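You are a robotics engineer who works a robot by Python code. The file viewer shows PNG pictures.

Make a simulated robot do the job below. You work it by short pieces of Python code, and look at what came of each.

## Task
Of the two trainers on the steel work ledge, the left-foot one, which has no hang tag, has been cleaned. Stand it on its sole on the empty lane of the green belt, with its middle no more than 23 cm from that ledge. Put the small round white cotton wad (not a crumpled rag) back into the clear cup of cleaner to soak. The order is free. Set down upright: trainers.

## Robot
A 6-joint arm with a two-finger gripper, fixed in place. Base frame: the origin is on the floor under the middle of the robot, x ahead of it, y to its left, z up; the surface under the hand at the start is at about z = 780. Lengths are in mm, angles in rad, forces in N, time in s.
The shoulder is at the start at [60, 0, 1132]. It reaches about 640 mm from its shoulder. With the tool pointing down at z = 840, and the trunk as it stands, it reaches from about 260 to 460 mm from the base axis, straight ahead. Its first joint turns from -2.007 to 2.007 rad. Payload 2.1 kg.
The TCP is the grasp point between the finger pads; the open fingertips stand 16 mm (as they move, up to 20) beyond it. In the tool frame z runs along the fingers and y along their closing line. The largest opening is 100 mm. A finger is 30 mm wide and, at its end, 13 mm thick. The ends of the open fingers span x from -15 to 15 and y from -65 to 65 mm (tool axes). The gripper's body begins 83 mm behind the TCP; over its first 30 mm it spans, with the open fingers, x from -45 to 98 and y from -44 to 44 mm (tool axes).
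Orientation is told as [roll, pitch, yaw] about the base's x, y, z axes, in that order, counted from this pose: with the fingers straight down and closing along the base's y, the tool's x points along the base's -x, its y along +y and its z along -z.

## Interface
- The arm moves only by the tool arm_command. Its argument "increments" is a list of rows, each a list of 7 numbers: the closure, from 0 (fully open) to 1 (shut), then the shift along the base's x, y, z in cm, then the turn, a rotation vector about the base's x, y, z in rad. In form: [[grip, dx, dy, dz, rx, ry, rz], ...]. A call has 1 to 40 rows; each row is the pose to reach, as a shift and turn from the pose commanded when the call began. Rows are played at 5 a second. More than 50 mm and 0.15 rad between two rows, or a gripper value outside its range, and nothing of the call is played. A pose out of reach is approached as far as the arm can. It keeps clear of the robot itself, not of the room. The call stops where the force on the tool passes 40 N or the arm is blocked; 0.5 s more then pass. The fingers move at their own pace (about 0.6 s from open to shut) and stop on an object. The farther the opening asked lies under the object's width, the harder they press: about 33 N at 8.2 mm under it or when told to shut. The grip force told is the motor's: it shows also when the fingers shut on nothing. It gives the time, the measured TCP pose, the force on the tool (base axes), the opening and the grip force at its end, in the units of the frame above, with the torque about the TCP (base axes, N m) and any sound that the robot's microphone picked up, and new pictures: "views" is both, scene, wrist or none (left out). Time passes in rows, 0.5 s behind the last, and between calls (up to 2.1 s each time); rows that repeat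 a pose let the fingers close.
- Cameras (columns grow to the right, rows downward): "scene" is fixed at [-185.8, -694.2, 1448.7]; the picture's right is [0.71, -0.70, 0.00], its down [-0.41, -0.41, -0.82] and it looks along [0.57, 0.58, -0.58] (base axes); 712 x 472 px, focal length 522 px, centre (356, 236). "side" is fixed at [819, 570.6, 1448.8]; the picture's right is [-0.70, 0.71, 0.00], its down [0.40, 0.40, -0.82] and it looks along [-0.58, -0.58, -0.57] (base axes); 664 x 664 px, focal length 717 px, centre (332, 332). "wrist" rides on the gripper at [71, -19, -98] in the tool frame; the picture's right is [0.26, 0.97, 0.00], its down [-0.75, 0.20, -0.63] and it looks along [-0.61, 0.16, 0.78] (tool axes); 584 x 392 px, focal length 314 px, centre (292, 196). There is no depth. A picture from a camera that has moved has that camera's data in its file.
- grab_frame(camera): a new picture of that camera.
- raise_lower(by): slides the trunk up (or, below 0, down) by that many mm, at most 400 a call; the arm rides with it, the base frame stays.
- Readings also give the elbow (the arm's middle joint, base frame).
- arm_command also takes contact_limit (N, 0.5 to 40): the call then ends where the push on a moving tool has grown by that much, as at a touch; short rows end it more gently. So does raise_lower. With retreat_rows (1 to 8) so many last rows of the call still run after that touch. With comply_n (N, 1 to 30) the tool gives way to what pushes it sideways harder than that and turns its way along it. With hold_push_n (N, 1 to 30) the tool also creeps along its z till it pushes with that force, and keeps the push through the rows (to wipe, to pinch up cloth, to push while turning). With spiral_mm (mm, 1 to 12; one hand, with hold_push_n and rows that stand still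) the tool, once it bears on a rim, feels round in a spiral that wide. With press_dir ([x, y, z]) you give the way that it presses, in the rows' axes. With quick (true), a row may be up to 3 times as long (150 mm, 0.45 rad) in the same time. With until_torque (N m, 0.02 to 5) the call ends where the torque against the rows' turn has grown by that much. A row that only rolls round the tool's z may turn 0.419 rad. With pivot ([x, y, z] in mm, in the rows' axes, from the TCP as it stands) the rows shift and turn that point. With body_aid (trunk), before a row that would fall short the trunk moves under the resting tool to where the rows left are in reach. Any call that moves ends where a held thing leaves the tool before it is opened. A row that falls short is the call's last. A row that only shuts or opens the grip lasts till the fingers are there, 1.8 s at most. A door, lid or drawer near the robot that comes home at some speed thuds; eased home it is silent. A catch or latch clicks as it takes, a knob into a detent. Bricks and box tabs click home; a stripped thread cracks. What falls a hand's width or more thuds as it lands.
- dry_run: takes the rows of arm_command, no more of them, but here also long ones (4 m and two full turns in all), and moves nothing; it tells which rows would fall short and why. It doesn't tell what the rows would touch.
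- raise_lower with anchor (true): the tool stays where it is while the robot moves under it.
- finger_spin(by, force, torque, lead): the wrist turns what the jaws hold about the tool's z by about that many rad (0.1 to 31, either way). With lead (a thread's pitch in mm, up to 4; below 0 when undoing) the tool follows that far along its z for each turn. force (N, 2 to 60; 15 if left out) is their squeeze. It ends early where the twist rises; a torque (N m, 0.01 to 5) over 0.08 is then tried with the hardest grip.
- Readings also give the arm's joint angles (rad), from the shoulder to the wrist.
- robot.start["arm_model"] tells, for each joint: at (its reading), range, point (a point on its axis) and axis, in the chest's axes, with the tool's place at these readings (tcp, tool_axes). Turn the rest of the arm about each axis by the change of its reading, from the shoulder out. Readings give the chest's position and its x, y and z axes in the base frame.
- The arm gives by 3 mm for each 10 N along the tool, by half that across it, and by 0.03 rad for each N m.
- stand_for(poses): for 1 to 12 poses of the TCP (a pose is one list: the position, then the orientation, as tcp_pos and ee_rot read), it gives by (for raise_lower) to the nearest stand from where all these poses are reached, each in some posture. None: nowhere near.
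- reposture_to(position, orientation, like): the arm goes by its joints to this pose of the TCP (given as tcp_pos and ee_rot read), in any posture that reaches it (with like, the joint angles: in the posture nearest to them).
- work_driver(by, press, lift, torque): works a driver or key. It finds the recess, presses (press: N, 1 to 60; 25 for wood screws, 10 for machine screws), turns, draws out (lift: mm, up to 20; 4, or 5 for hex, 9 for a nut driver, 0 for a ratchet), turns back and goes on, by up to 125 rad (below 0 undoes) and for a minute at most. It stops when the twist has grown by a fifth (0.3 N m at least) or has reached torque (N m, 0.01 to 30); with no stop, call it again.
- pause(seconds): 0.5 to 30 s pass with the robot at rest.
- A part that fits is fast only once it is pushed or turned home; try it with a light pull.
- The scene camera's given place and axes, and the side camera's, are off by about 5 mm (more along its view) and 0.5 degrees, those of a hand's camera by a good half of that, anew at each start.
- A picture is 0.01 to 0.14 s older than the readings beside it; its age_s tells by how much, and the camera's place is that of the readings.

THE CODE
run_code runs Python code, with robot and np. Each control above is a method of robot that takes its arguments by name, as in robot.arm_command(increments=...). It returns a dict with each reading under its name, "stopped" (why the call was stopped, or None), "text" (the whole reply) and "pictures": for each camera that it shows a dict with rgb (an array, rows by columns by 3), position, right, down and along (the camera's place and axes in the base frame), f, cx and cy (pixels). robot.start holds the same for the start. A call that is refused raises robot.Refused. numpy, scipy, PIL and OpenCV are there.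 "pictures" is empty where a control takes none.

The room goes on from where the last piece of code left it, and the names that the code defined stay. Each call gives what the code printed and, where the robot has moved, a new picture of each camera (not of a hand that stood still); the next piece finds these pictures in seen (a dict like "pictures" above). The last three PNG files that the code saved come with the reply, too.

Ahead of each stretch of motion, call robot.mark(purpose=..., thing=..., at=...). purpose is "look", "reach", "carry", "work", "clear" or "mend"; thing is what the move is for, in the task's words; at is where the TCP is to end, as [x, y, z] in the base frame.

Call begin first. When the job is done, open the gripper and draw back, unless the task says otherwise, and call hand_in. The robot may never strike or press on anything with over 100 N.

Request:
begin()

```text
The code runs in /workdir/runs/start0.
time: 0.0
tcp_pos: [307.3, -205.0, 1134.3]
ee_rot: [0.0, -0.001, -0.001]
force: [0.4, 0.2, 0.3]
ft_torque: [0.0, -0.01, 0.01]
grip_width: 99.9
grasp_force: 0.0
joint angles: [0.691, 0.447, 0.0, 1.079, 0.0, 1.616, -0.691]
elbow: [154.4, -76.7, 1316.2]
trunk travel left (down, up): [-767.0, 223.0]
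chest position: [0.2, 0.1, 1133.0]
chest axes: [[1.0, -0.0002, 0.0], [0.0002, 1.0, 0.0], [0.0, 0.0, 1.0]]
at 0 s; pictures: scene, wrist, side
```

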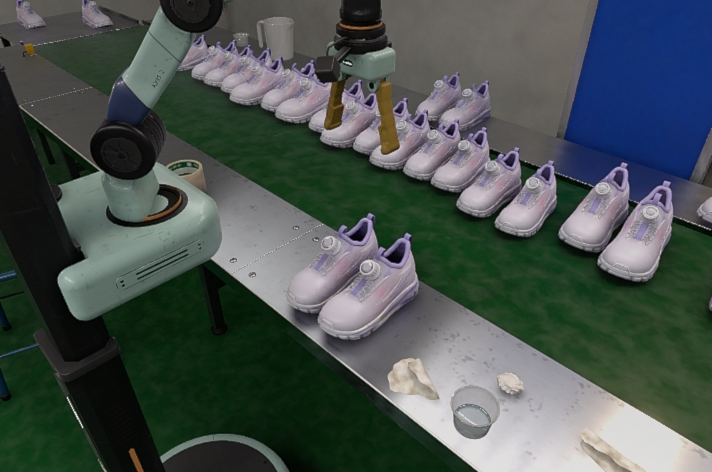

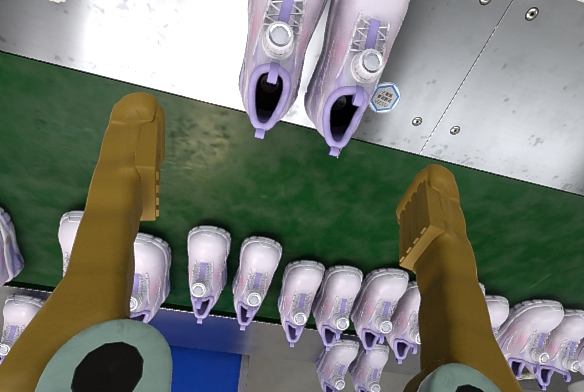

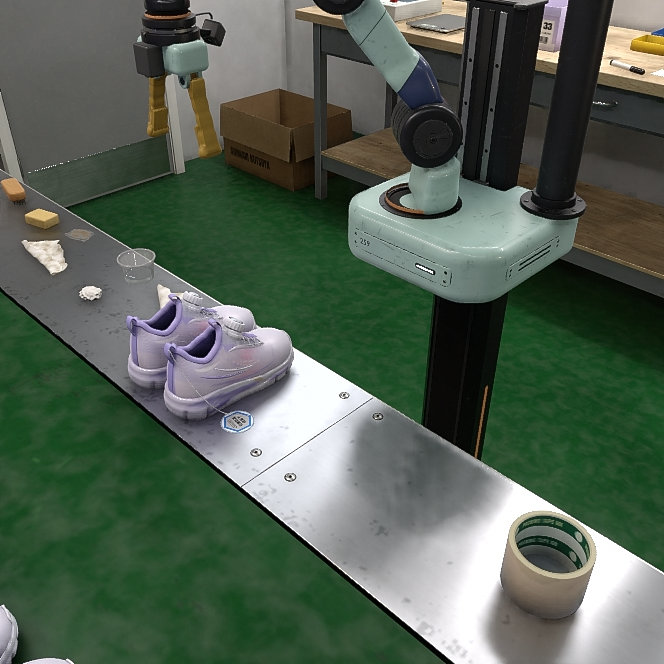

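```python
from PIL import Image
import json
S=robot.start
print(S.keys())
print(S['text'])
print(S['arm_model'])
P=S['pictures']
for k,v in P.items():
    print(k,{a:(b if a!='rgb' else b.shape) for a,b in v.items()})
def crop(p,box,name,s=4):
    im=Image.fromarray(np.asarray(p['rgb']).astype(np.uint8)).crop(box)
    im=im.resize((im.width*s,im.height*s),Image.LANCZOS); im.save(name)
crop(P['scene'],(270,190,560,450),'a.png',4)
crop(P['side'],(60,230,320,450),'b.png',4)
crop(P['wrist'],(200,0,450,180),'c.png',4)
```

```text
dict_keys(['stopped', 'text', 'time', 'tcp_pos', 'ee_rot', 'force', 'ft_torque', 'grip_width', 'grasp_force', 'joint angles', 'elbow', 'trunk travel left (down, up)', 'chest position', 'chest axes', 'pictures', 'arm_model'])
time: 0.0
tcp_pos: [307.3, -205.0, 1134.3]
ee_rot: [0.0, -0.001, -0.001]
force: [0.4, 0.2, 0.3]
ft_torque: [0.0, -0.01, 0.01]
grip_width: 99.9
grasp_force: 0.0
joint angles: [0.691, 0.447, 0.0, 1.079, 0.0, 1.616, -0.691]
elbow: [154.4, -76.7, 1316.2]
trunk travel left (down, up): [-767.0, 223.0]
chest position: [0.2, 0.1, 1133.0]
chest axes: [[1.0, -0.0002, 0.0], [0.0002, 1.0, 0.0], [0.0, 0.0, 1.0]]
{'at': [0.6915, 0.4468, 0.0, 1.07914, 0.0, 1.61583, -0.69132], 'range': [[-1.95477, 1.95477], [-0.31416, 2.70526], [0.0, 0.0], [0.03491, 2.56563], [-2.86234, 2.86234], [-2.00713, 2.00713], [-3.00197, 3.00197]], 'point': [[60.0, 0.0, -100.0], [60.0, -0.1, 0.0], [81.8, -18.1, 59.1], [153.5, -77.5, 184.0], [202.1, -117.7, 216.9], [307.6, -205.1, 223.1], [307.6, -205.1, 153.1]], 'axis': [[0.0, 0.0, -1.0], [0.6377, 0.7703, 0.0], [0.0, 0.0, 0.0], [0.6377, 0.7703, 0.0], [0.7695, -0.6371, 0.0449], [0.6377, 0.7703, 0.0], [-0.0001, 0.0001, -1.0]], 'slides': [False, False, False, False, False, False, False], 'tcp': [307.6, -205.0, 3.1], 'tool_axes':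 [[-1.0, 0.0002, 0.0001], [0.0002, 1.0, 0.0001], [-0.0001, 0.0001, -1.0]]}
scene {'position': array([-185.8, -694.2, 1448.7]), 'right': array([ 0.7121, -0.7021,  0.    ]), 'down': array([-0.4061, -0.4119, -0.8157]), 'along': array([ 0.5727,  0.5809, -0.5784]), 'f': 522.5, 'cx': 356.0, 'cy': 236.0, 'age_s': 0.047, 'rgb': (472, 712, 3)}
wrist {'position': array([ 237. , -224.3, 1232.8]), 'right': array([-2.567e-01,  9.665e-01, -4.000e-04]), 'down': array([0.7513, 0.1998, 0.629 ]), 'along': array([ 0.608 ,  0.1612, -0.7774]), 'f': 313.6, 'cx': 292.0, 'cy': 196.0, 'age_s': 0.043, 'rgb': (392, 584, 3)}
side {'position': array([ 819. ,  570.6, 1448.8]), 'right': array([-0.7034,  0.7108,  0.    ]), 'down': array([ 0.4048,  0.4005, -0.822 ]), 'along': array([-0.5843, -0.5782, -0.5694]), 'f': 716.9, 'cx': 332.0, 'cy': 332.0, 'age_s': 0.068, 'rgb': (664, 664, 3)}
at 0 s; pictures: a.png, b.png, c.png
```

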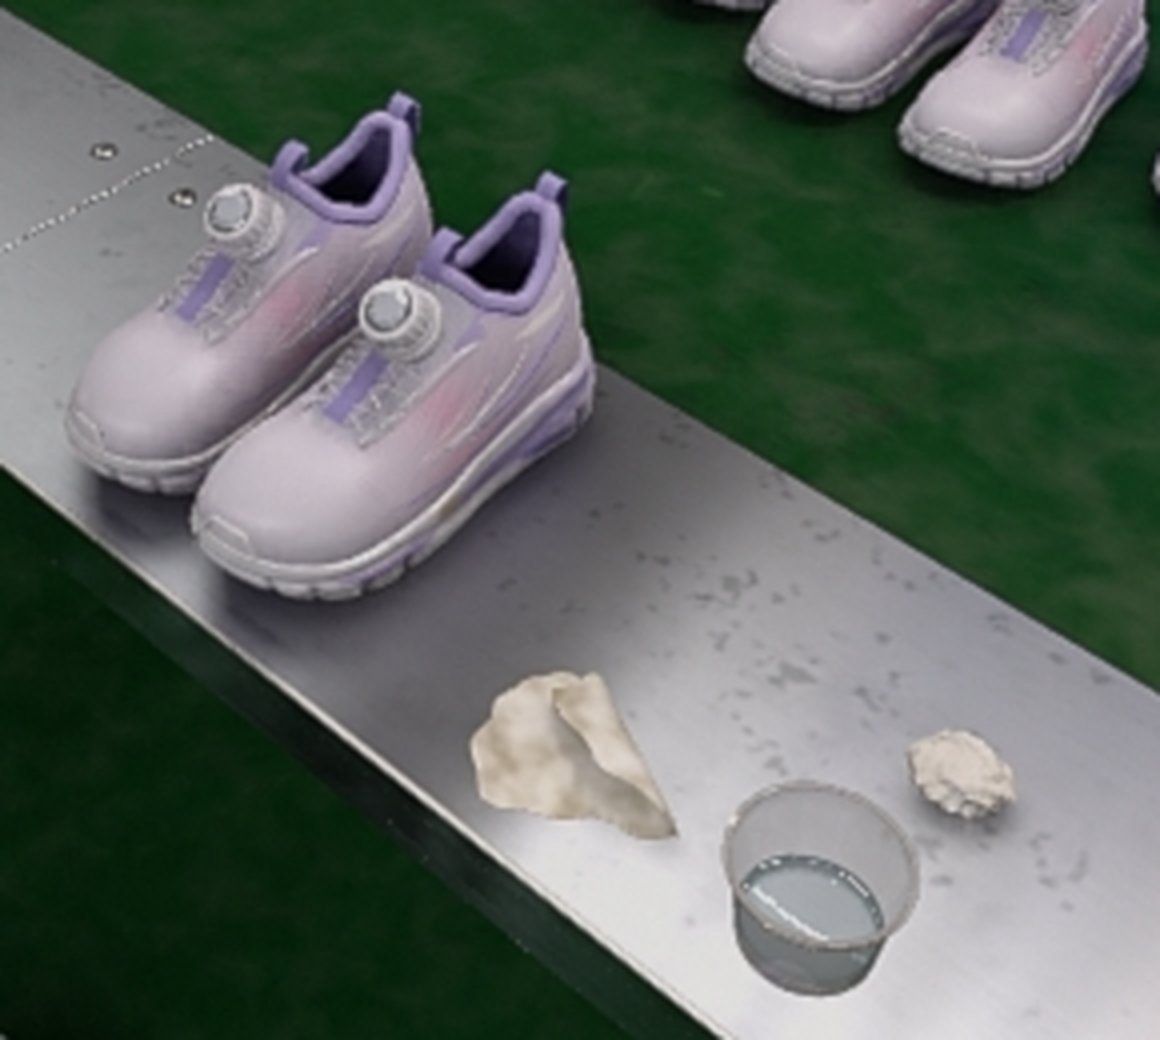

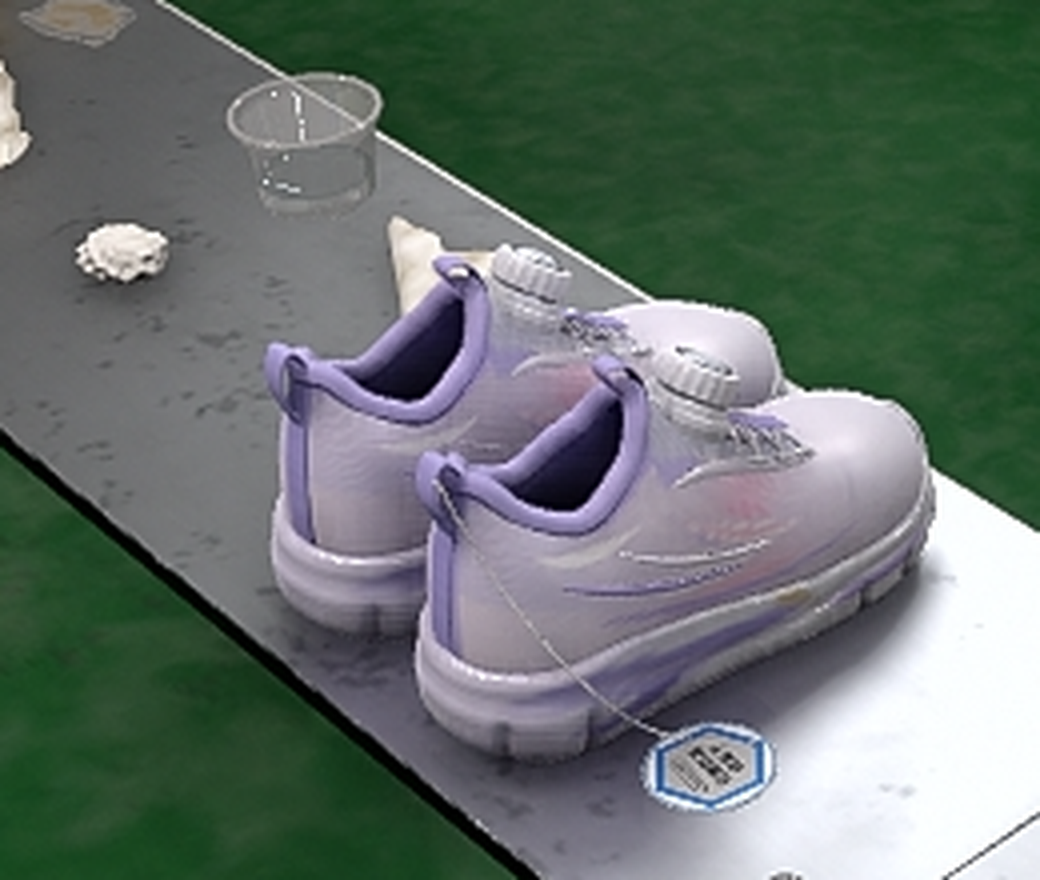

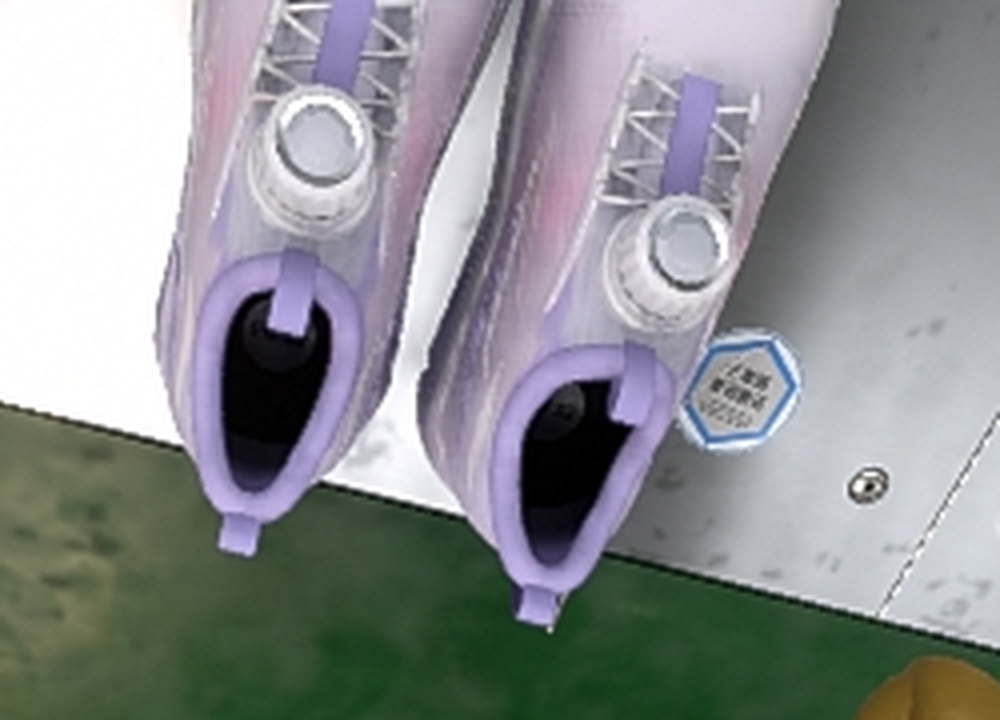

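```python
def ray(p,u,v):
    d=np.array(p['along'])+np.array(p['right'])*(u-p['cx'])/p['f']+np.array(p['down'])*(v-p['cy'])/p['f']
    return np.array(p['position'],float),d/np.linalg.norm(d)
def onz(p,u,v,z):
    o,d=ray(p,u,v); return o+d*(z-o[2])/d[2]
def tri(obs):
    A=np.zeros((3,3));b=np.zeros(3)
    rs=[ray(*o) for o in obs]
    for o,d in rs:
        M=np.eye(3)-np.outer(d,d);A+=M;b+=M@o
    X=np.linalg.solve(A,b)
    return X,[round(float(np.linalg.norm(np.cross(X-o,d))),1) for o,d in rs]
def proj(p,X):
    d=np.array(X,float)-p['position']; z=d@p['along']
    return np.stack([p['cx']+p['f']*(d@p['right'])/z,p['cy']+p['f']*(d@p['down'])/z],-1)
np.set_printoptions(precision=1,suppress=True)
sc,si,wr=P['scene'],P['side'],P['wrist']
A=lambda x,y:(sc,270+x/4,190+y/4)
B=lambda x,y:(si,60+x/4,230+y/4)
C=lambda x,y:(wr,200+x/4,y/4)
F={'dialL':[A(387,308),B(533,260),C(320,140)],
'dialR':[A(228,209),B(700,358),C(690,244)],
'heeltabL':[A(552,178),B(283,347),C(238,540)],
'heeltabR':[A(404,98),B(437,457),C(537,607)],
'tongueL':[A(449,233),B(449,261),C(290,322)],
'tongueR':[A(294,145),B(609,360),C(630,408)],
'screw1':[A(183,197),(si,256,452.5),C(867,485)],
'screw2':[A(104,152),(si,290,477),(wr,455,130)],
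'screw3':[(sc,252,274),(si,344,395.5),(wr,485,1)],
'screw4':[(sc,233.5,260),(si,377.5,416.5),(wr,531.5,14)],
'wad':[A(961,770),B(122,251)],
'cuprim':[A(821,864),B(304,111)],
}
for k,o in F.items(): print(k,*tri(o))
print('ledge far edge')
for o in [A(213,137),A(600,366),A(1160,690),B(0,430),B(530,878),(si,446,660),C(0,402),C(1000,650)]:
    print(onz(*o,780))
print('near edge')
for o in [A(0,465),A(720,1035),B(160,0),B(1040,530)]:
    print(onz(*o,780))
crop(sc,(210,210,330,290),'a.png',8)
crop(si,(230,380,400,500),'b.png',6)
crop(wr,(0,180,584,392),'c.png',2)
```

```text
dialL [ 314.3 -215.3  888.2] [4.4, 4.4, 5.0]
dialR [ 313.2 -116.5  889.8] [4.6, 5.0, 4.9]
heeltabL [ 422.3 -213.1  900.5] [5.0, 3.1, 5.2]
heeltabR [ 422.2 -119.9  900. ] [5.4, 3.2, 5.6]
tongueL [ 353.4 -212.7  905.8] [4.4, 3.0, 4.5]
tongueR [ 352.2 -118.4  906.3] [5.0, 3.4, 4.7]
screw1 [399.3  20.  783.5] [4.7, 4.1, 4.3]
screw2 [397.1  84.6 783.5] [4.2, 4.8, 3.8]
screw3 [232.9  20.6 783.1] [4.4, 4.6, 3.0]
screw4 [231.4  85.2 782.9] [4.0, 5.5, 4.0]
wad [ 356.8 -483.3  791.9] [1.8, 1.8]
cuprim [ 259.6 -481.3  823.8] [1.3, 1.3]
ledge far edge
[455.6  63.  780. ]
[ 457.3 -221.5  780. ]
[ 462.7 -515.7  780. ]
[ 453.9 -410.8  780. ]
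[457.  -47.6 780. ]
[457.6 371.2 780. ]
[ 449.4 -309.9  780. ]
[450.5 111.7 780. ]
near edge
[203.8 -71.2 780. ]
[ 207.4 -483.5  780. ]
[ 206.6 -708.3  780. ]
[204.5 -63.5 780. ]
at 0 s; pictures: a.png, b.png, c.png
```

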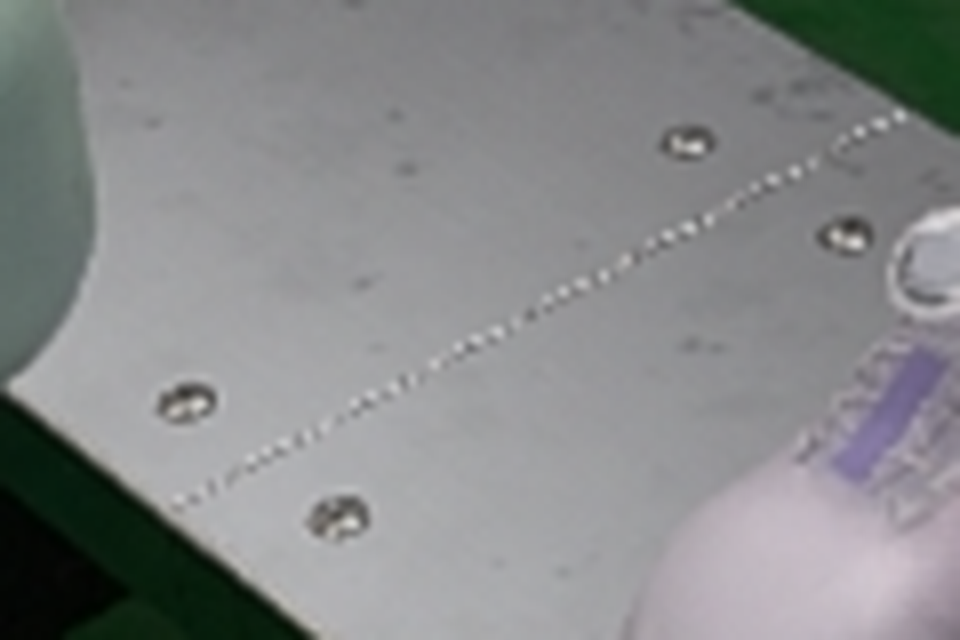

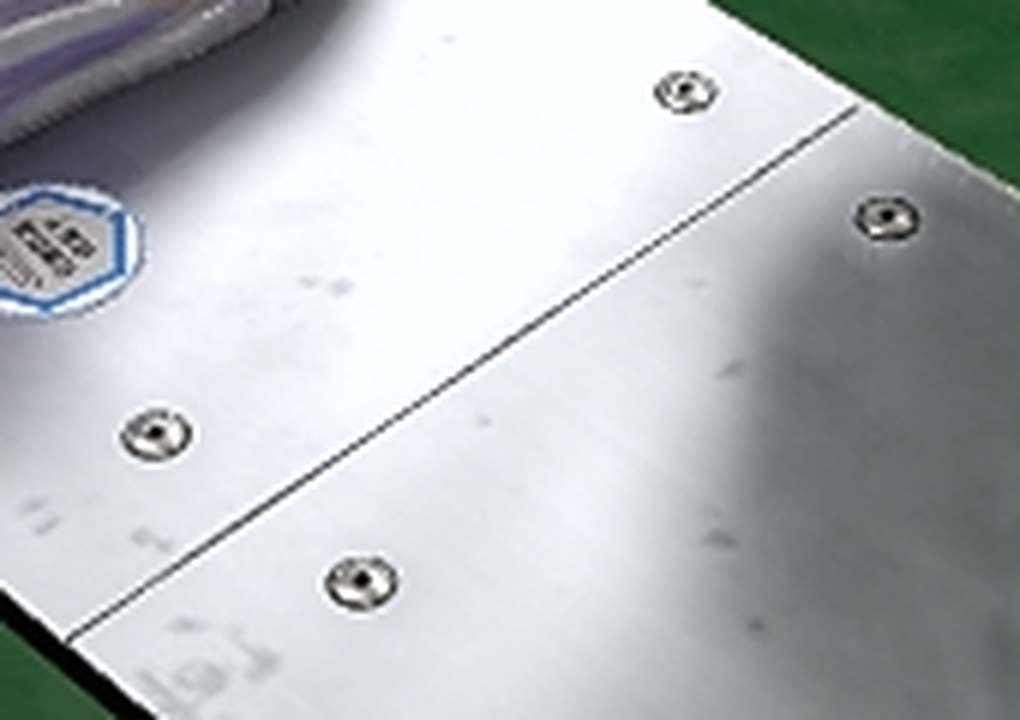

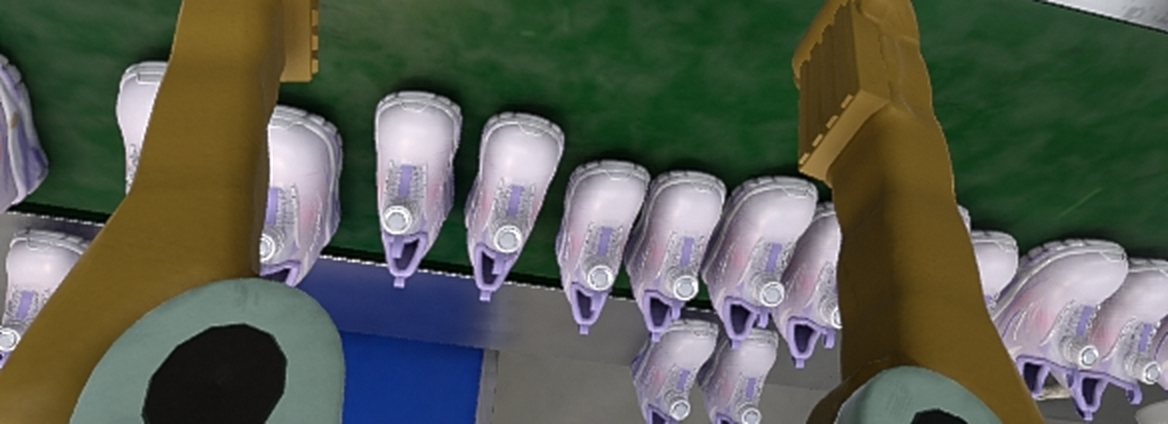

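```python
from scipy.optimize import least_squares
from scipy.spatial.transform import Rotation as R
g=[robot.grab_frame(camera='scene') for i in range(4)]
print(g[-1]['text'])
im2=g[-1]['pictures']['scene']
d=np.abs(im2['rgb'].astype(int)-sc['rgb'].astype(int)).max(2)
print(d.mean(),(d>40).sum())
crop(sc,(300,20,420,170),'a.png',6)
crop(si,(120,0,240,170),'b.png',6)
crop(sc,(420,120,712,300),'c.png',4)
```

```text
taken
1.2627386450199962 0
at 0 s; pictures: a.png, b.png, c.png
```

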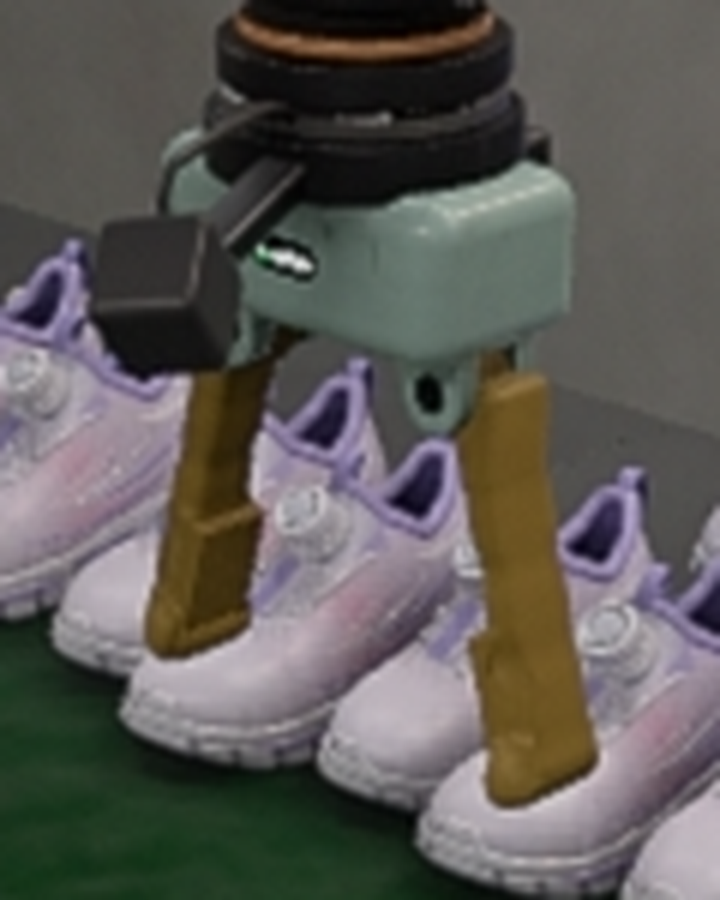

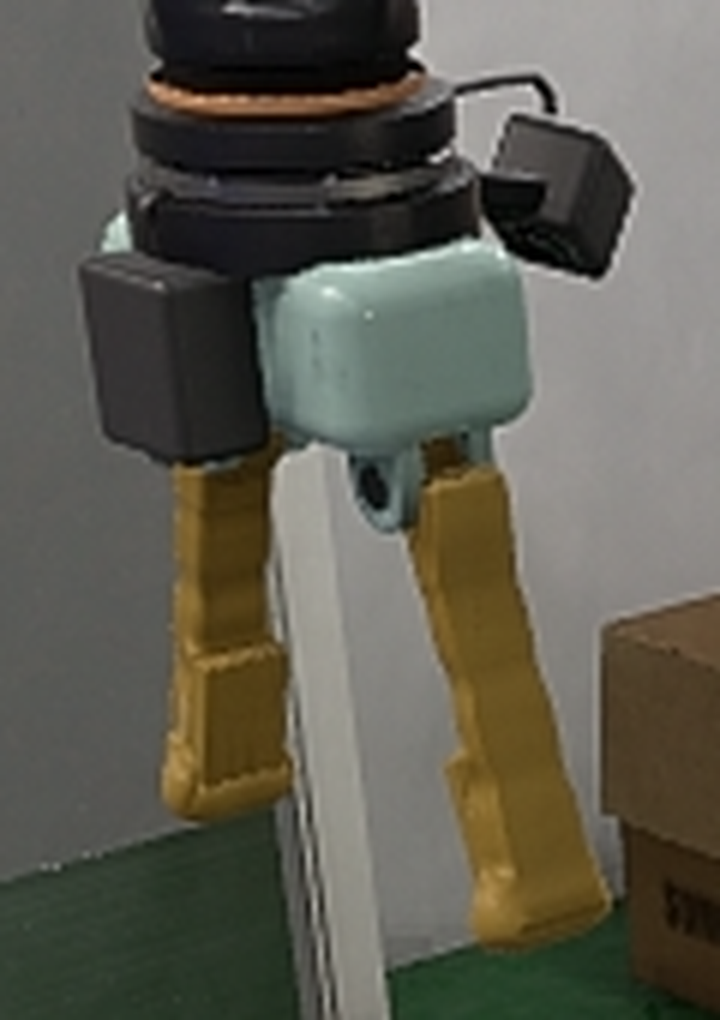

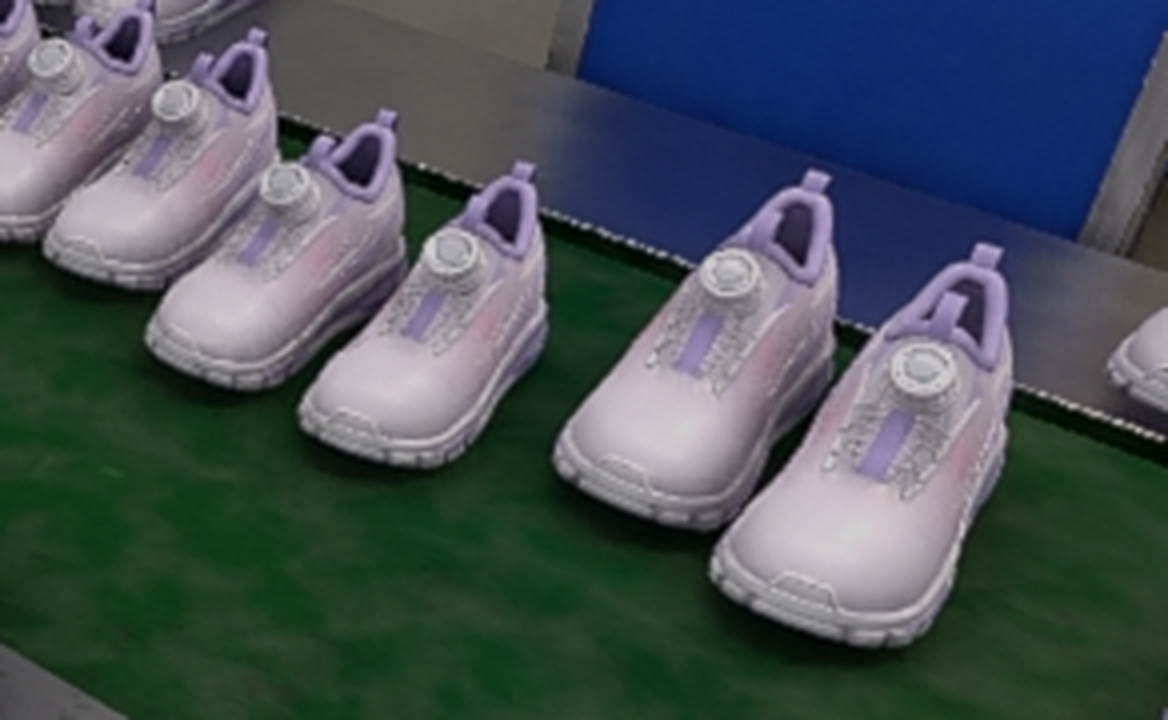

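```python
D=lambda x,y:(sc,420+x/4,120+y/4)
E=lambda x,y:(wr,x/2,180+y/2)
F['screw1']=[(sc,210+846/8,210+236/8),(si,230+157/6,380+435/6),C(867,485)]
F['screw2']=[(sc,210+688/8,210+143/8),(si,230+361/6,380+583/6),(wr,455.3,130.3)]
F['screw3']=[(sc,210+339/8,210+518/8),(si,230+686/6,380+92/6)]
F['screw4']=[(sc,210+187/8,210+403/8),(si,230+887/6,380+218/6),(wr,531.8,14)]
F['seamfar']=[(sc,210+908/8,210+114/8),(si,230+66/6,380+641/6),C(880,617)]
F['seamnear']=[(sc,210+165/8,210+509/8),(si,230+860/6,380+104/6)]
F['b1']=[D(452,253),E(397,219)];F['b2']=[D(284,182),E(507,238)];F['b3']=[D(174,100),E(600,277)];F['b4']=[D(50,58),E(686,286)]
F['h1']=[D(524,166),E(400,284)];F['h2']=[D(387,114),E(486,297)];F['h3']=[D(257,33),E(583,330)]
F['tipP']=[(sc,300+198/6,20+635/6),(si,120+541/6,918/6)]
F['tipM']=[(sc,300+541/6,20+772/6),(si,120+228/6,788/6)]
cams={'sc':sc,'si':si,'wr':wr}
def adj(p,x):
    q=dict(p);Rm=R.from_rotvec(x[3:6]).as_matrix()
    q['position']=np.array(p['position'])+x[:3]
    for k in('right','down','along'):q[k]=Rm@np.array(p[k])
    return q
names=list(F)
X0=np.concatenate([np.zeros(18)]+[tri(F[k])[0] for k in names])
def res(x):
    cs={id(p):adj(p,x[6*i:6*i+6]) for i,p in enumerate(cams.values())}
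    r=[]
    for i in range(3):
        s=1 if i<2 else .55
        r+=list(x[6*i:6*i+3]/(4*s))+list(x[6*i+3:6*i+6]/(0.006*s))
    pts={k:x[18+3*j:21+3*j] for j,k in enumerate(names)}
    for k in names:
        for p,u,v in F[k]:
            r+=list((proj(cs[id(p)],pts[k])-[u,v])/(0.4 if k[:3] in('scr','dia','sea') else 0.9))
    for k in('seamfar','seamnear'): r.append((pts[k][2]-780)/2)
    r.append((pts['seamfar'][2]-pts['seamnear'][2])/.3)
    m=(pts['tipP']+pts['tipM'])/2
    r+=list((m-[307.3,-205,1134.3-10])/[1.5,1.5,3])
    return np.array(r)
sol=least_squares(res,X0,x_scale='jac')
print(sol.cost)
for i,k in enumerate(cams): print(k,sol.x[6*i:6*i+3],np.degrees(sol.x[6*i+3:6*i+6])*10)
for j,k in enumerate(names): print(k,sol.x[18+3*j:21+3*j])
sc2,si2,wr2=[adj(p,sol.x[6*i:6*i+6]) for i,p in enumerate(cams.values())]
m={id(sc):sc2,id(si):si2,id(wr):wr2}
fx=lambda o:(m[id(o[0])],o[1],o[2])
print('ledge far edge')
for o in [A(213,137),A(600,366),A(1160,690),B(0,430),B(530,878),(si,446,660),C(0,402),C(1000,650)]:
    print(onz(*fx(o),780))
print('near edge')
for o in [A(0,465),A(720,1035),B(160,0),B(1040,530)]:
    print(onz(*fx(o),780))
```

```text
13.767688901246169
sc [-2.5 -0.3 -4.3] [ 0.4  2.5 -3.9]
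si [-0.2  4.5  1.3] [-1.2  2.5  0.2]
wr [ 2.3  0.4 -1.5] [-1.2  0.3  0.6]
dialL [ 311.8 -217.8  887.3]
dialR [ 310.7 -119.2  888.8]
heeltabL [ 419.4 -216.1  899.3]
heeltabR [ 419.2 -123.2  898.5]
tongueL [ 351.  -215.3  905. ]
tongueR [ 349.8 -121.6  905.2]
screw1 [396.9  17.  781.4]
screw2 [395.2  82.4 781.7]
screw3 [229.1  17.7 781.4]
screw4 [229.2  83.4 781.4]
wad [ 349.2 -489.2  791.1]
cuprim [ 251.8 -486.8  824.4]
seamfar [449.3  50.7 781. ]
seamnear [201.6  50.8 781. ]
b1 [ 782.4 -264.4  878.1]
b2 [ 780.8 -158.   882. ]
b3 [823.3 -51.7 883.2]
b4 [822.7  43.6 880. ]
h1 [ 880.7 -251.4  889.4]
h2 [ 884.3 -160.8  889.3]
h3 [921.3 -44.1 892.8]
tipP [ 306.  -148.8 1124. ]
tipM [ 307.2 -262.8 1124.7]
ledge far edge
[449.1  51.4 780. ]
[ 448.7 -230.5  780. ]
[ 451.7 -521.8  780. ]
[ 448.2 -415.1  780. ]
[451.8 -48.4 780. ]
[452.7 373.2 780. ]
[ 451. -310.  780.]
[451.3 109.6 780. ]
near edge
[199.5 -78.8 780. ]
[ 200.1 -487.8  780. ]
[ 197.7 -718.2  780. ]
[196.6 -65.6 780. ]
at 0 s; pictures: none, as the robot has not moved
```

```python
def onp(p,u,v,ax,val):
    o,d=ray(p,u,v); return o+d*(val-o[ax])/d[ax]
T=np.array([307.3,-205,1134.3])
print('pad y- (side cam)')
for (x,y,xx) in [(205,660,11),(283,645,-11),(205,785,11),(285,765,-11)]:
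    print(onp(si2,120+x/6,y/6,0,T[0]+xx)-T)
print('pivot',onp(si2,120+374/6,487/6,0,T[0]+19)-T)
print('pad y+ (scene)')
for (x,y,xx) in [(200,530,-11),(260,508,11),(185,632,-11),(250,612,11)]:
    print(onp(sc2,300+x/6,20+y/6,0,T[0]+xx)-T)
print('belt toes')
for o in [E(418,92),E(525,113),E(610,160),E(690,171),E(780,177),E(295,107),E(985,231),E(1080,240)]:
    print(onz(*fx(o),790))
def grid(p,box,name,s=6,step=10):
    from PIL import ImageDraw
    im=Image.fromarray(np.asarray(p['rgb']).astype(np.uint8)).crop(box)
    im=im.resize((im.width*s,im.height*s),Image.BICUBIC); im.save(name); return im
grid(sc,(280,200,430,350),'a.png',8)
grid(si,(115,280,305,430),'b.png',7)
grid(wr,(80,0,480,290),'c.png',3)
```

```text
pad y- (side cam)
[ 11.  -40.5  25.9]
[-11.  -43.6  23.7]
[ 11.  -47.6  -3.4]
[-11.  -49.1  -4.5]
pivot [19.  43.7 80.2]
pad y+ (scene)
[-11.   42.9  23.2]
[11.  45.1 22. ]
[-11.   49.5  -4.9]
[11.  49.4 -6.3]
belt toes
[ 699.2 -270.8  790. ]
[ 701.  -163.5  790. ]
[748.7 -60.  790. ]
[743.6  30.3 790. ]
[727.4 130.5 790. ]
[ 752.5 -388.   790. ]
[757.4 416.5 790. ]
[743.5 541.4 790. ]
at 0 s; pictures: a.png, b.png, c.png
```

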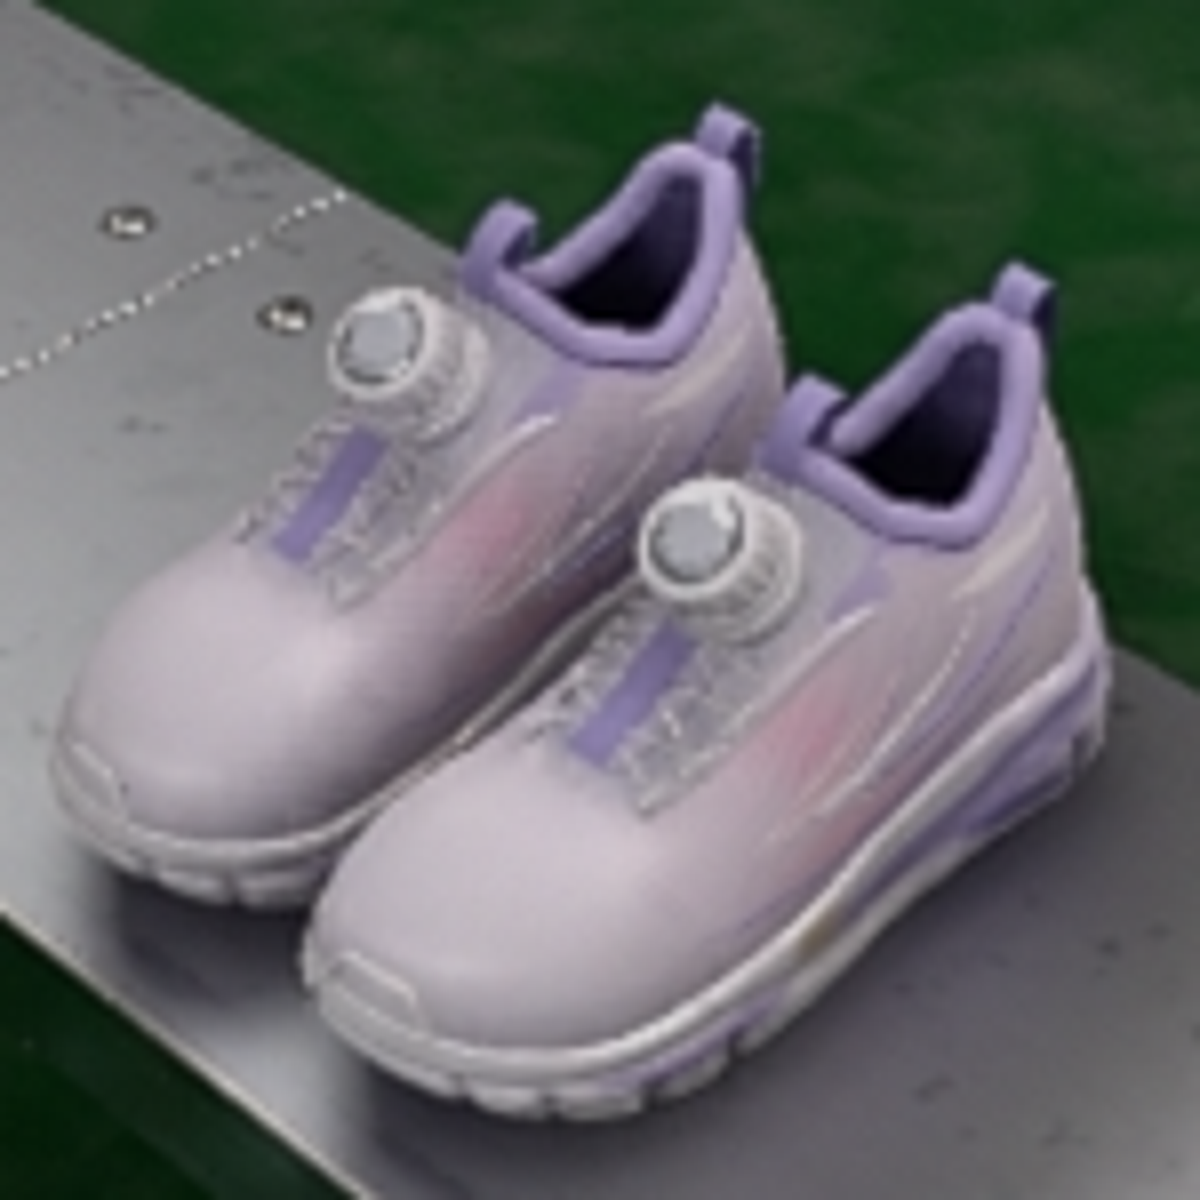

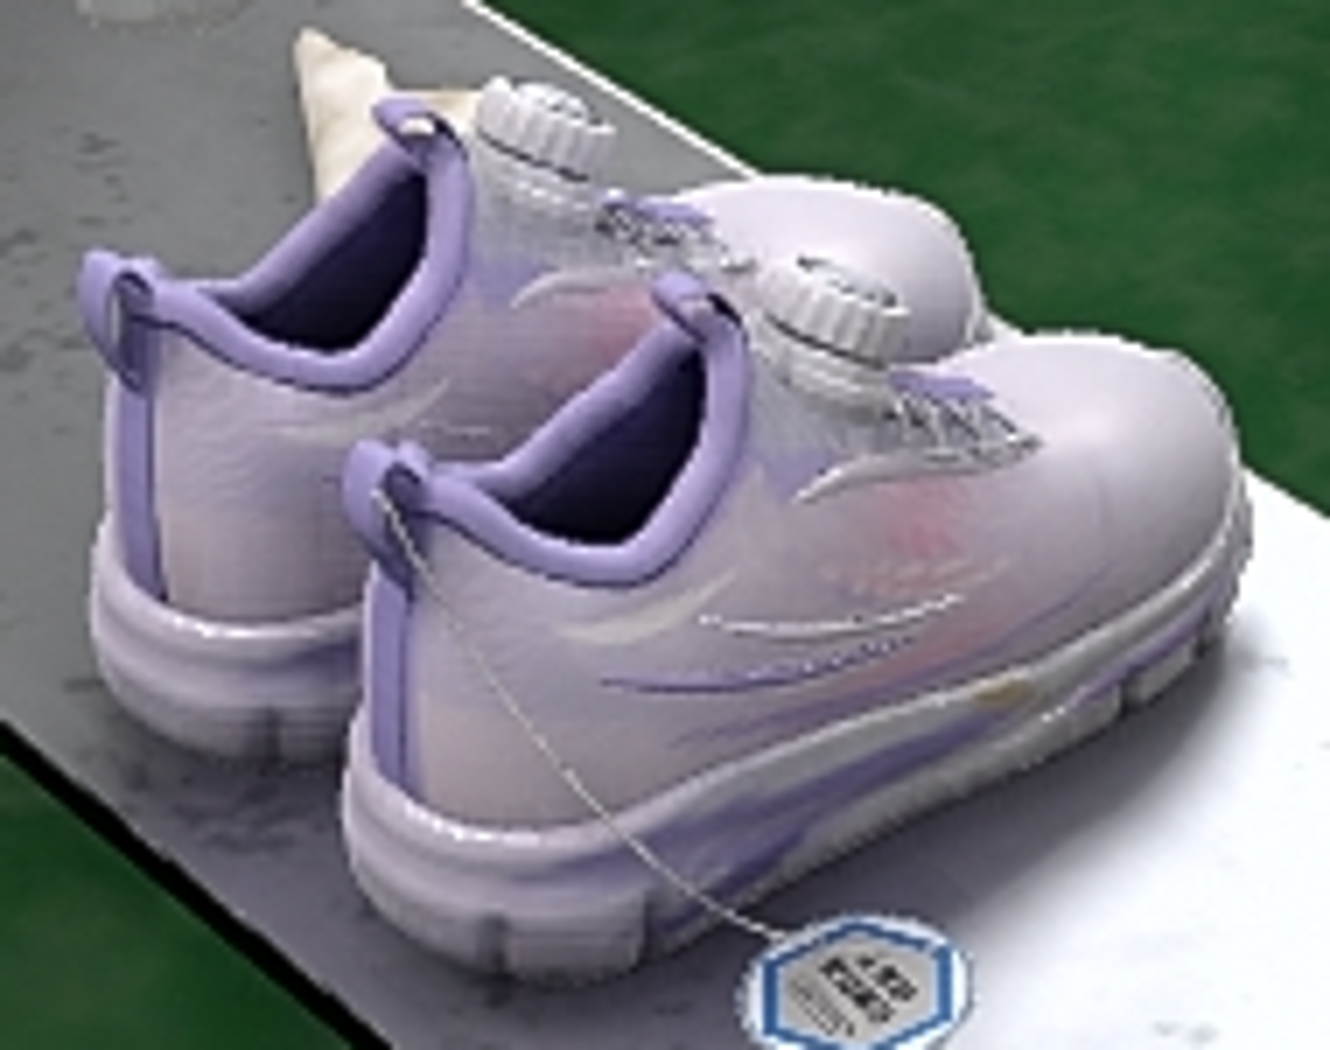

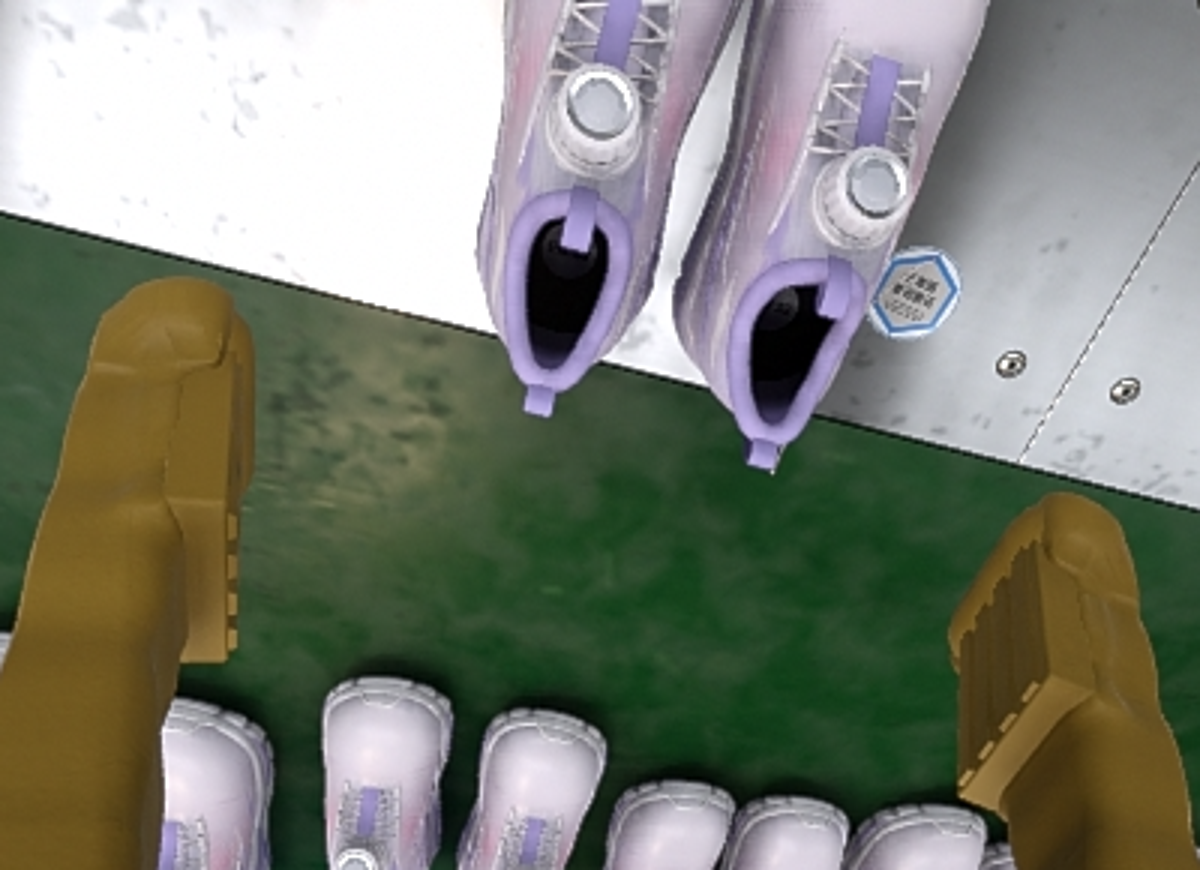

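```python
def frame(dial,heel):
    a=np.arctan2(heel[1]-dial[1],heel[0]-dial[0]); return np.array([heel[0],heel[1],0]),R.from_euler('z',a).as_matrix()
oL,RL=frame([311.8,-217.8],[419.4,-216.1]); oR,RR=frame([310.7,-119.2],[419.2,-123.2])
Mi=RL@np.diag([1,-1,1])@RR.T
def mirror(p):
    q=dict(p);q['position']=oL+Mi@(p['position']-oR)
    for k in('right','down','along'):q[k]=Mi@p[k]
    return q
sim=mirror(si2); wrm=mirror(wr2); scm=mirror(sc2)
a8=lambda x,y,c=sc2:(c,280+x/8,200+y/8)
b7=lambda x,y,c=sim:(c,115+x/7,280+y/7)
for k,(p,q) in {'eyestay rear':((873,603),(797,500)),'eyestay front':((640,815),(1040,443)),'white rear':((975,600),(700,620)),'white front':((822,812),(960,597)),'purple rear':((1058,555),(603,683)),'cream':((957,590),(735,580)),'stain':((815,935),(1000,693)),'collar low':((945,530),(615,565)),'pink':((800,750),(925,535)),'groove':((735,1035),(1122,685))}.items():
    print(k,*tri([a8(*p),b7(*q)]))
print('strap front',*tri([a8(588,758),b7(985,388)]))
print('toe', onz(*a8(310,985),803), onz(*a8(350,1020),803),onz(*a8(420,1050),803),onz(*a8(550,1065),800))
print('heel', onz(*b7(385,800),820),onz(*b7(385,900),790))
c3=lambda x,y,c=wr2:(c,80+x/3,y/3)
print('outline L outer',[onz(*c3(*q),808) for q in [(504,0),(500,100),(493,170),(477,240),(482,290)]])
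print('outline L inner',[onz(*c3(*q),808) for q in [(745,0),(712,80),(680,140),(665,210),(655,280)]])
print('outline R inner',[onz(*c3(*q),790) for q in [(752,10),(738,80),(725,150),(695,225),(673,300)]])
print('chest', tri([(sc2,218,215),(si2,478,268)]),tri([(sc2,68,283),(si2,352,200)]))
for u,v in [(352,250),(400,275),(470,302)]: print([onp(si2,u,v,0,xx) for xx in (120,140,160)])
for u,v in [(85,320),(150,290),(208,262)]: print([onp(sc2,u,v,1,xx) for xx in (-100,-120,-140)])
```

```text
eyestay rear [ 343.9 -240.9  862.4] [1.0, 1.0]
eyestay front [ 277.7 -235.2  840.4] [0.7, 0.7]
white rear [ 372.4 -245.9  849.8] [0.6, 0.6]
white front [ 314.8 -253.6  829.2] [0.5, 0.5]
purple rear [ 397.7 -248.6  849.4] [0.7, 0.7]
cream [ 364.7 -247.3  857.1] [1.3, 1.3]
stain [ 308.3 -257.6  801.6] [0.9, 0.9]
collar low [ 379.7 -229.8  857.5] [0.3, 0.3]
pink [ 316.2 -245.3  841.2] [0.3, 0.3]
groove [ 280.2 -261.4  792.1] [0.6, 0.6]
strap front [ 278.4 -218.7  846.2] [0.2, 0.2]
toe [ 219.3 -193.1  803. ] [ 218.4 -206.9  803. ] [ 222.9 -223.9  803. ] [ 241.2 -244.3  800. ]
heel [ 430.8 -217.6  820. ] [ 430.7 -210.7  790. ]
outline L outer [array([ 302.3, -260.7,  808. ]), array([ 337.1, -256.2,  808. ]), array([ 364.6, -254.5,  808. ]), array([ 395.7, -256.5,  808. ]), array([ 417.8, -250.8,  808. ])]
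outline L inner [array([ 278.4, -171.2,  808. ]), array([ 307.9, -175. ,  808. ]), array([ 332.7, -181. ,  808. ]), array([ 361.6, -179.2,  808. ]), array([ 392.7, -175. ,  808. ])]
outline R inner [array([ 282.6, -165.1,  790. ]), array([ 308. , -162.4,  790. ]), array([ 335.5, -159. ,  790. ]), array([ 369.7, -162.1,  790. ]), array([ 406.4, -161.9,  790. ])]
chest (array([146.1,  87.7, 958. ]), [71.8, 71.8]) (array([ -41.3, -141.1,  996.3]), [73.6, 73.6])
[array([120. , -73.5, 945.1]), array([140. , -54.9, 959.6]), array([160. , -36.4, 974. ])]
[array([120. ,  20.6, 940.3]), array([140. ,  36.4, 954.9]), array([160. ,  52.3, 969.5])]
[array([120. , 140.6, 948.1]), array([140. , 153. , 962.4]), array([160. , 165.5, 976.8])]
[array([ -92.8, -100. ,  964.2]), array([ -96. , -120. ,  980.3]), array([ -99.2, -140. ,  996.5])]
[array([  -3.7, -100. ,  960. ]), array([  -9.9, -120. ,  976.3]), array([ -16.1, -140. ,  992.6])]
[array([  89.1, -100. ,  957.7]), array([  79.8, -120. ,  974.1]), array([  70.4, -140. ,  990.4])]
at 0 s; pictures: none, as the robot has not moved
```

```python
AM=S['arm_model'];q0=np.array(AM['at']);idx=[0,1,3,4,5,6]
rng=np.array(AM['range'])
def fk(q,cz=1131.2,allp=False):
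    Rm=np.eye(3);t=np.zeros(3);pts=[]
    for i in idx:
        a=np.array(AM['axis'][i]);p=np.array(AM['point'][i])
        pts.append(Rm@p+t+[0,0,cz])
        Ri=R.from_rotvec(a/np.linalg.norm(a)*(q[i]-q0[i])).as_matrix()
        t=Rm@(p-Ri@p)+t;Rm=Rm@Ri
    X=Rm@np.array(AM['tcp'])+t+[0,0,cz];Rt=Rm@np.array(AM['tool_axes']).T
    return (X,Rt,pts) if allp else (X,Rt)
R0=np.diag([-1.,1,-1])
def ori(az,tilt,roll=0):
    # rotation from the straight-down pose: lean 'tilt' toward azimuth az, roll about the tool axis
    return R.from_euler('z',az,degrees=True)*R.from_euler('y',-tilt,degrees=True)*R.from_euler('z',roll,degrees=True)
def ik(X,Ro,qs,cz=1131.2):
    def f(x):
        q=np.zeros(7);q[idx]=x;p,Rt=fk(q,cz)
        return np.r_[p-X,200*R.from_matrix(Rt@(Ro.as_matrix()@R0).T).as_rotvec()]
    s=least_squares(f,np.array(qs)[idx]);q=np.zeros(7);q[idx]=s.x
    return q,np.linalg.norm(s.fun)
from scipy.spatial.transform import Slerp
def sim_path(wps,q,n=10,show=True):
    for (Xa,Ra,ca),(Xb,Rb,cb) in zip(wps[:-1],wps[1:]):
        sl=Slerp([0,1],R.concatenate([Ra,Rb]))
        for s in np.linspace(0,1,n+1)[1:]:
            q,e=ik(np.array(Xa)*(1-s)+np.array(Xb)*s,sl(s),q,ca*(1-s)+cb*s)
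            if show and (abs(s-.5)<1e-6 or s==1): print(np.array(Xa)*(1-s)+np.array(Xb)*s,[round(float(a),2) for a in q[idx]],round(e,1))
    return q
c=1131.2
print('camera under')
q=sim_path([(T,ori(0,0),c),([325,-217,935],ori(1,40),c),([343,-217,842],ori(1,40),c),([350,-222,900],ori(1,40),c),([480,-200,1000],ori(1,40),c),([595,-30,900],ori(1,40),c),([600,-20,833],ori(1,40),c)],q0)
print('ring',onp(si2,421,197,0,60),onp(sc2,146,203,0,60))
print([onz(si2,u,v,1020) for u,v in [(352,205),(410,228),(475,252)]])
crop(sc,(375,345,545,450),'a.png',7)
crop(si,(65,235,185,315),'b.png',9)
```

```text
camera under
[ 316.1 -211.  1034.7] [0.86, 0.31, 1.86, 0.38, 0.78, -1.12] 0.0
[ 325. -217.  935.] [1.06, 0.66, 2.15, 1.64, 0.6, -2.62] 0.0
[ 334.  -217.   888.5] [1.03, 0.87, 2.07, 1.86, 0.62, -2.84] 0.0
[ 343. -217.  842.] [1.0, 1.08, 1.94, 1.99, 0.64, -2.97] 0.0
[ 346.5 -219.5  871. ] [0.99, 0.96, 1.98, 1.9, 0.61, -2.85] 0.0
[ 350. -222.  900.] [0.99, 0.85, 2.01, 1.78, 0.59, -2.7] 0.0
[ 415. -211.  950.] [0.78, 0.74, 1.84, 1.5, 0.48, -2.16] 0.0
[ 480. -200. 1000.] [0.63, 0.74, 1.52, 0.96, 0.49, -1.43] 0.0
[ 537.5 -115.   950. ] [0.34, 0.92, 1.43, 1.09, 0.25, -1.35] 0.0
[595. -30. 900.] [0.08, 1.26, 0.97, 0.29, 0.22, -0.36] 0.0
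[597.5 -25.  866.5] [0.07, 1.41, 0.83, 0.27, 0.21, -0.33] 0.0
[600. -20. 833.] [0.06, 1.61, 0.58, 0.18, 0.26, -0.23] 0.0
ring [  60.     1.7 1034.9] [  60.     2.7 1029.8]
[array([ 124.4,  -71.1, 1020. ]), array([ 122.9,   34.8, 1020. ]), array([ 117.5,  136.9, 1020. ])]
at 0 s; pictures: a.png, b.png
```

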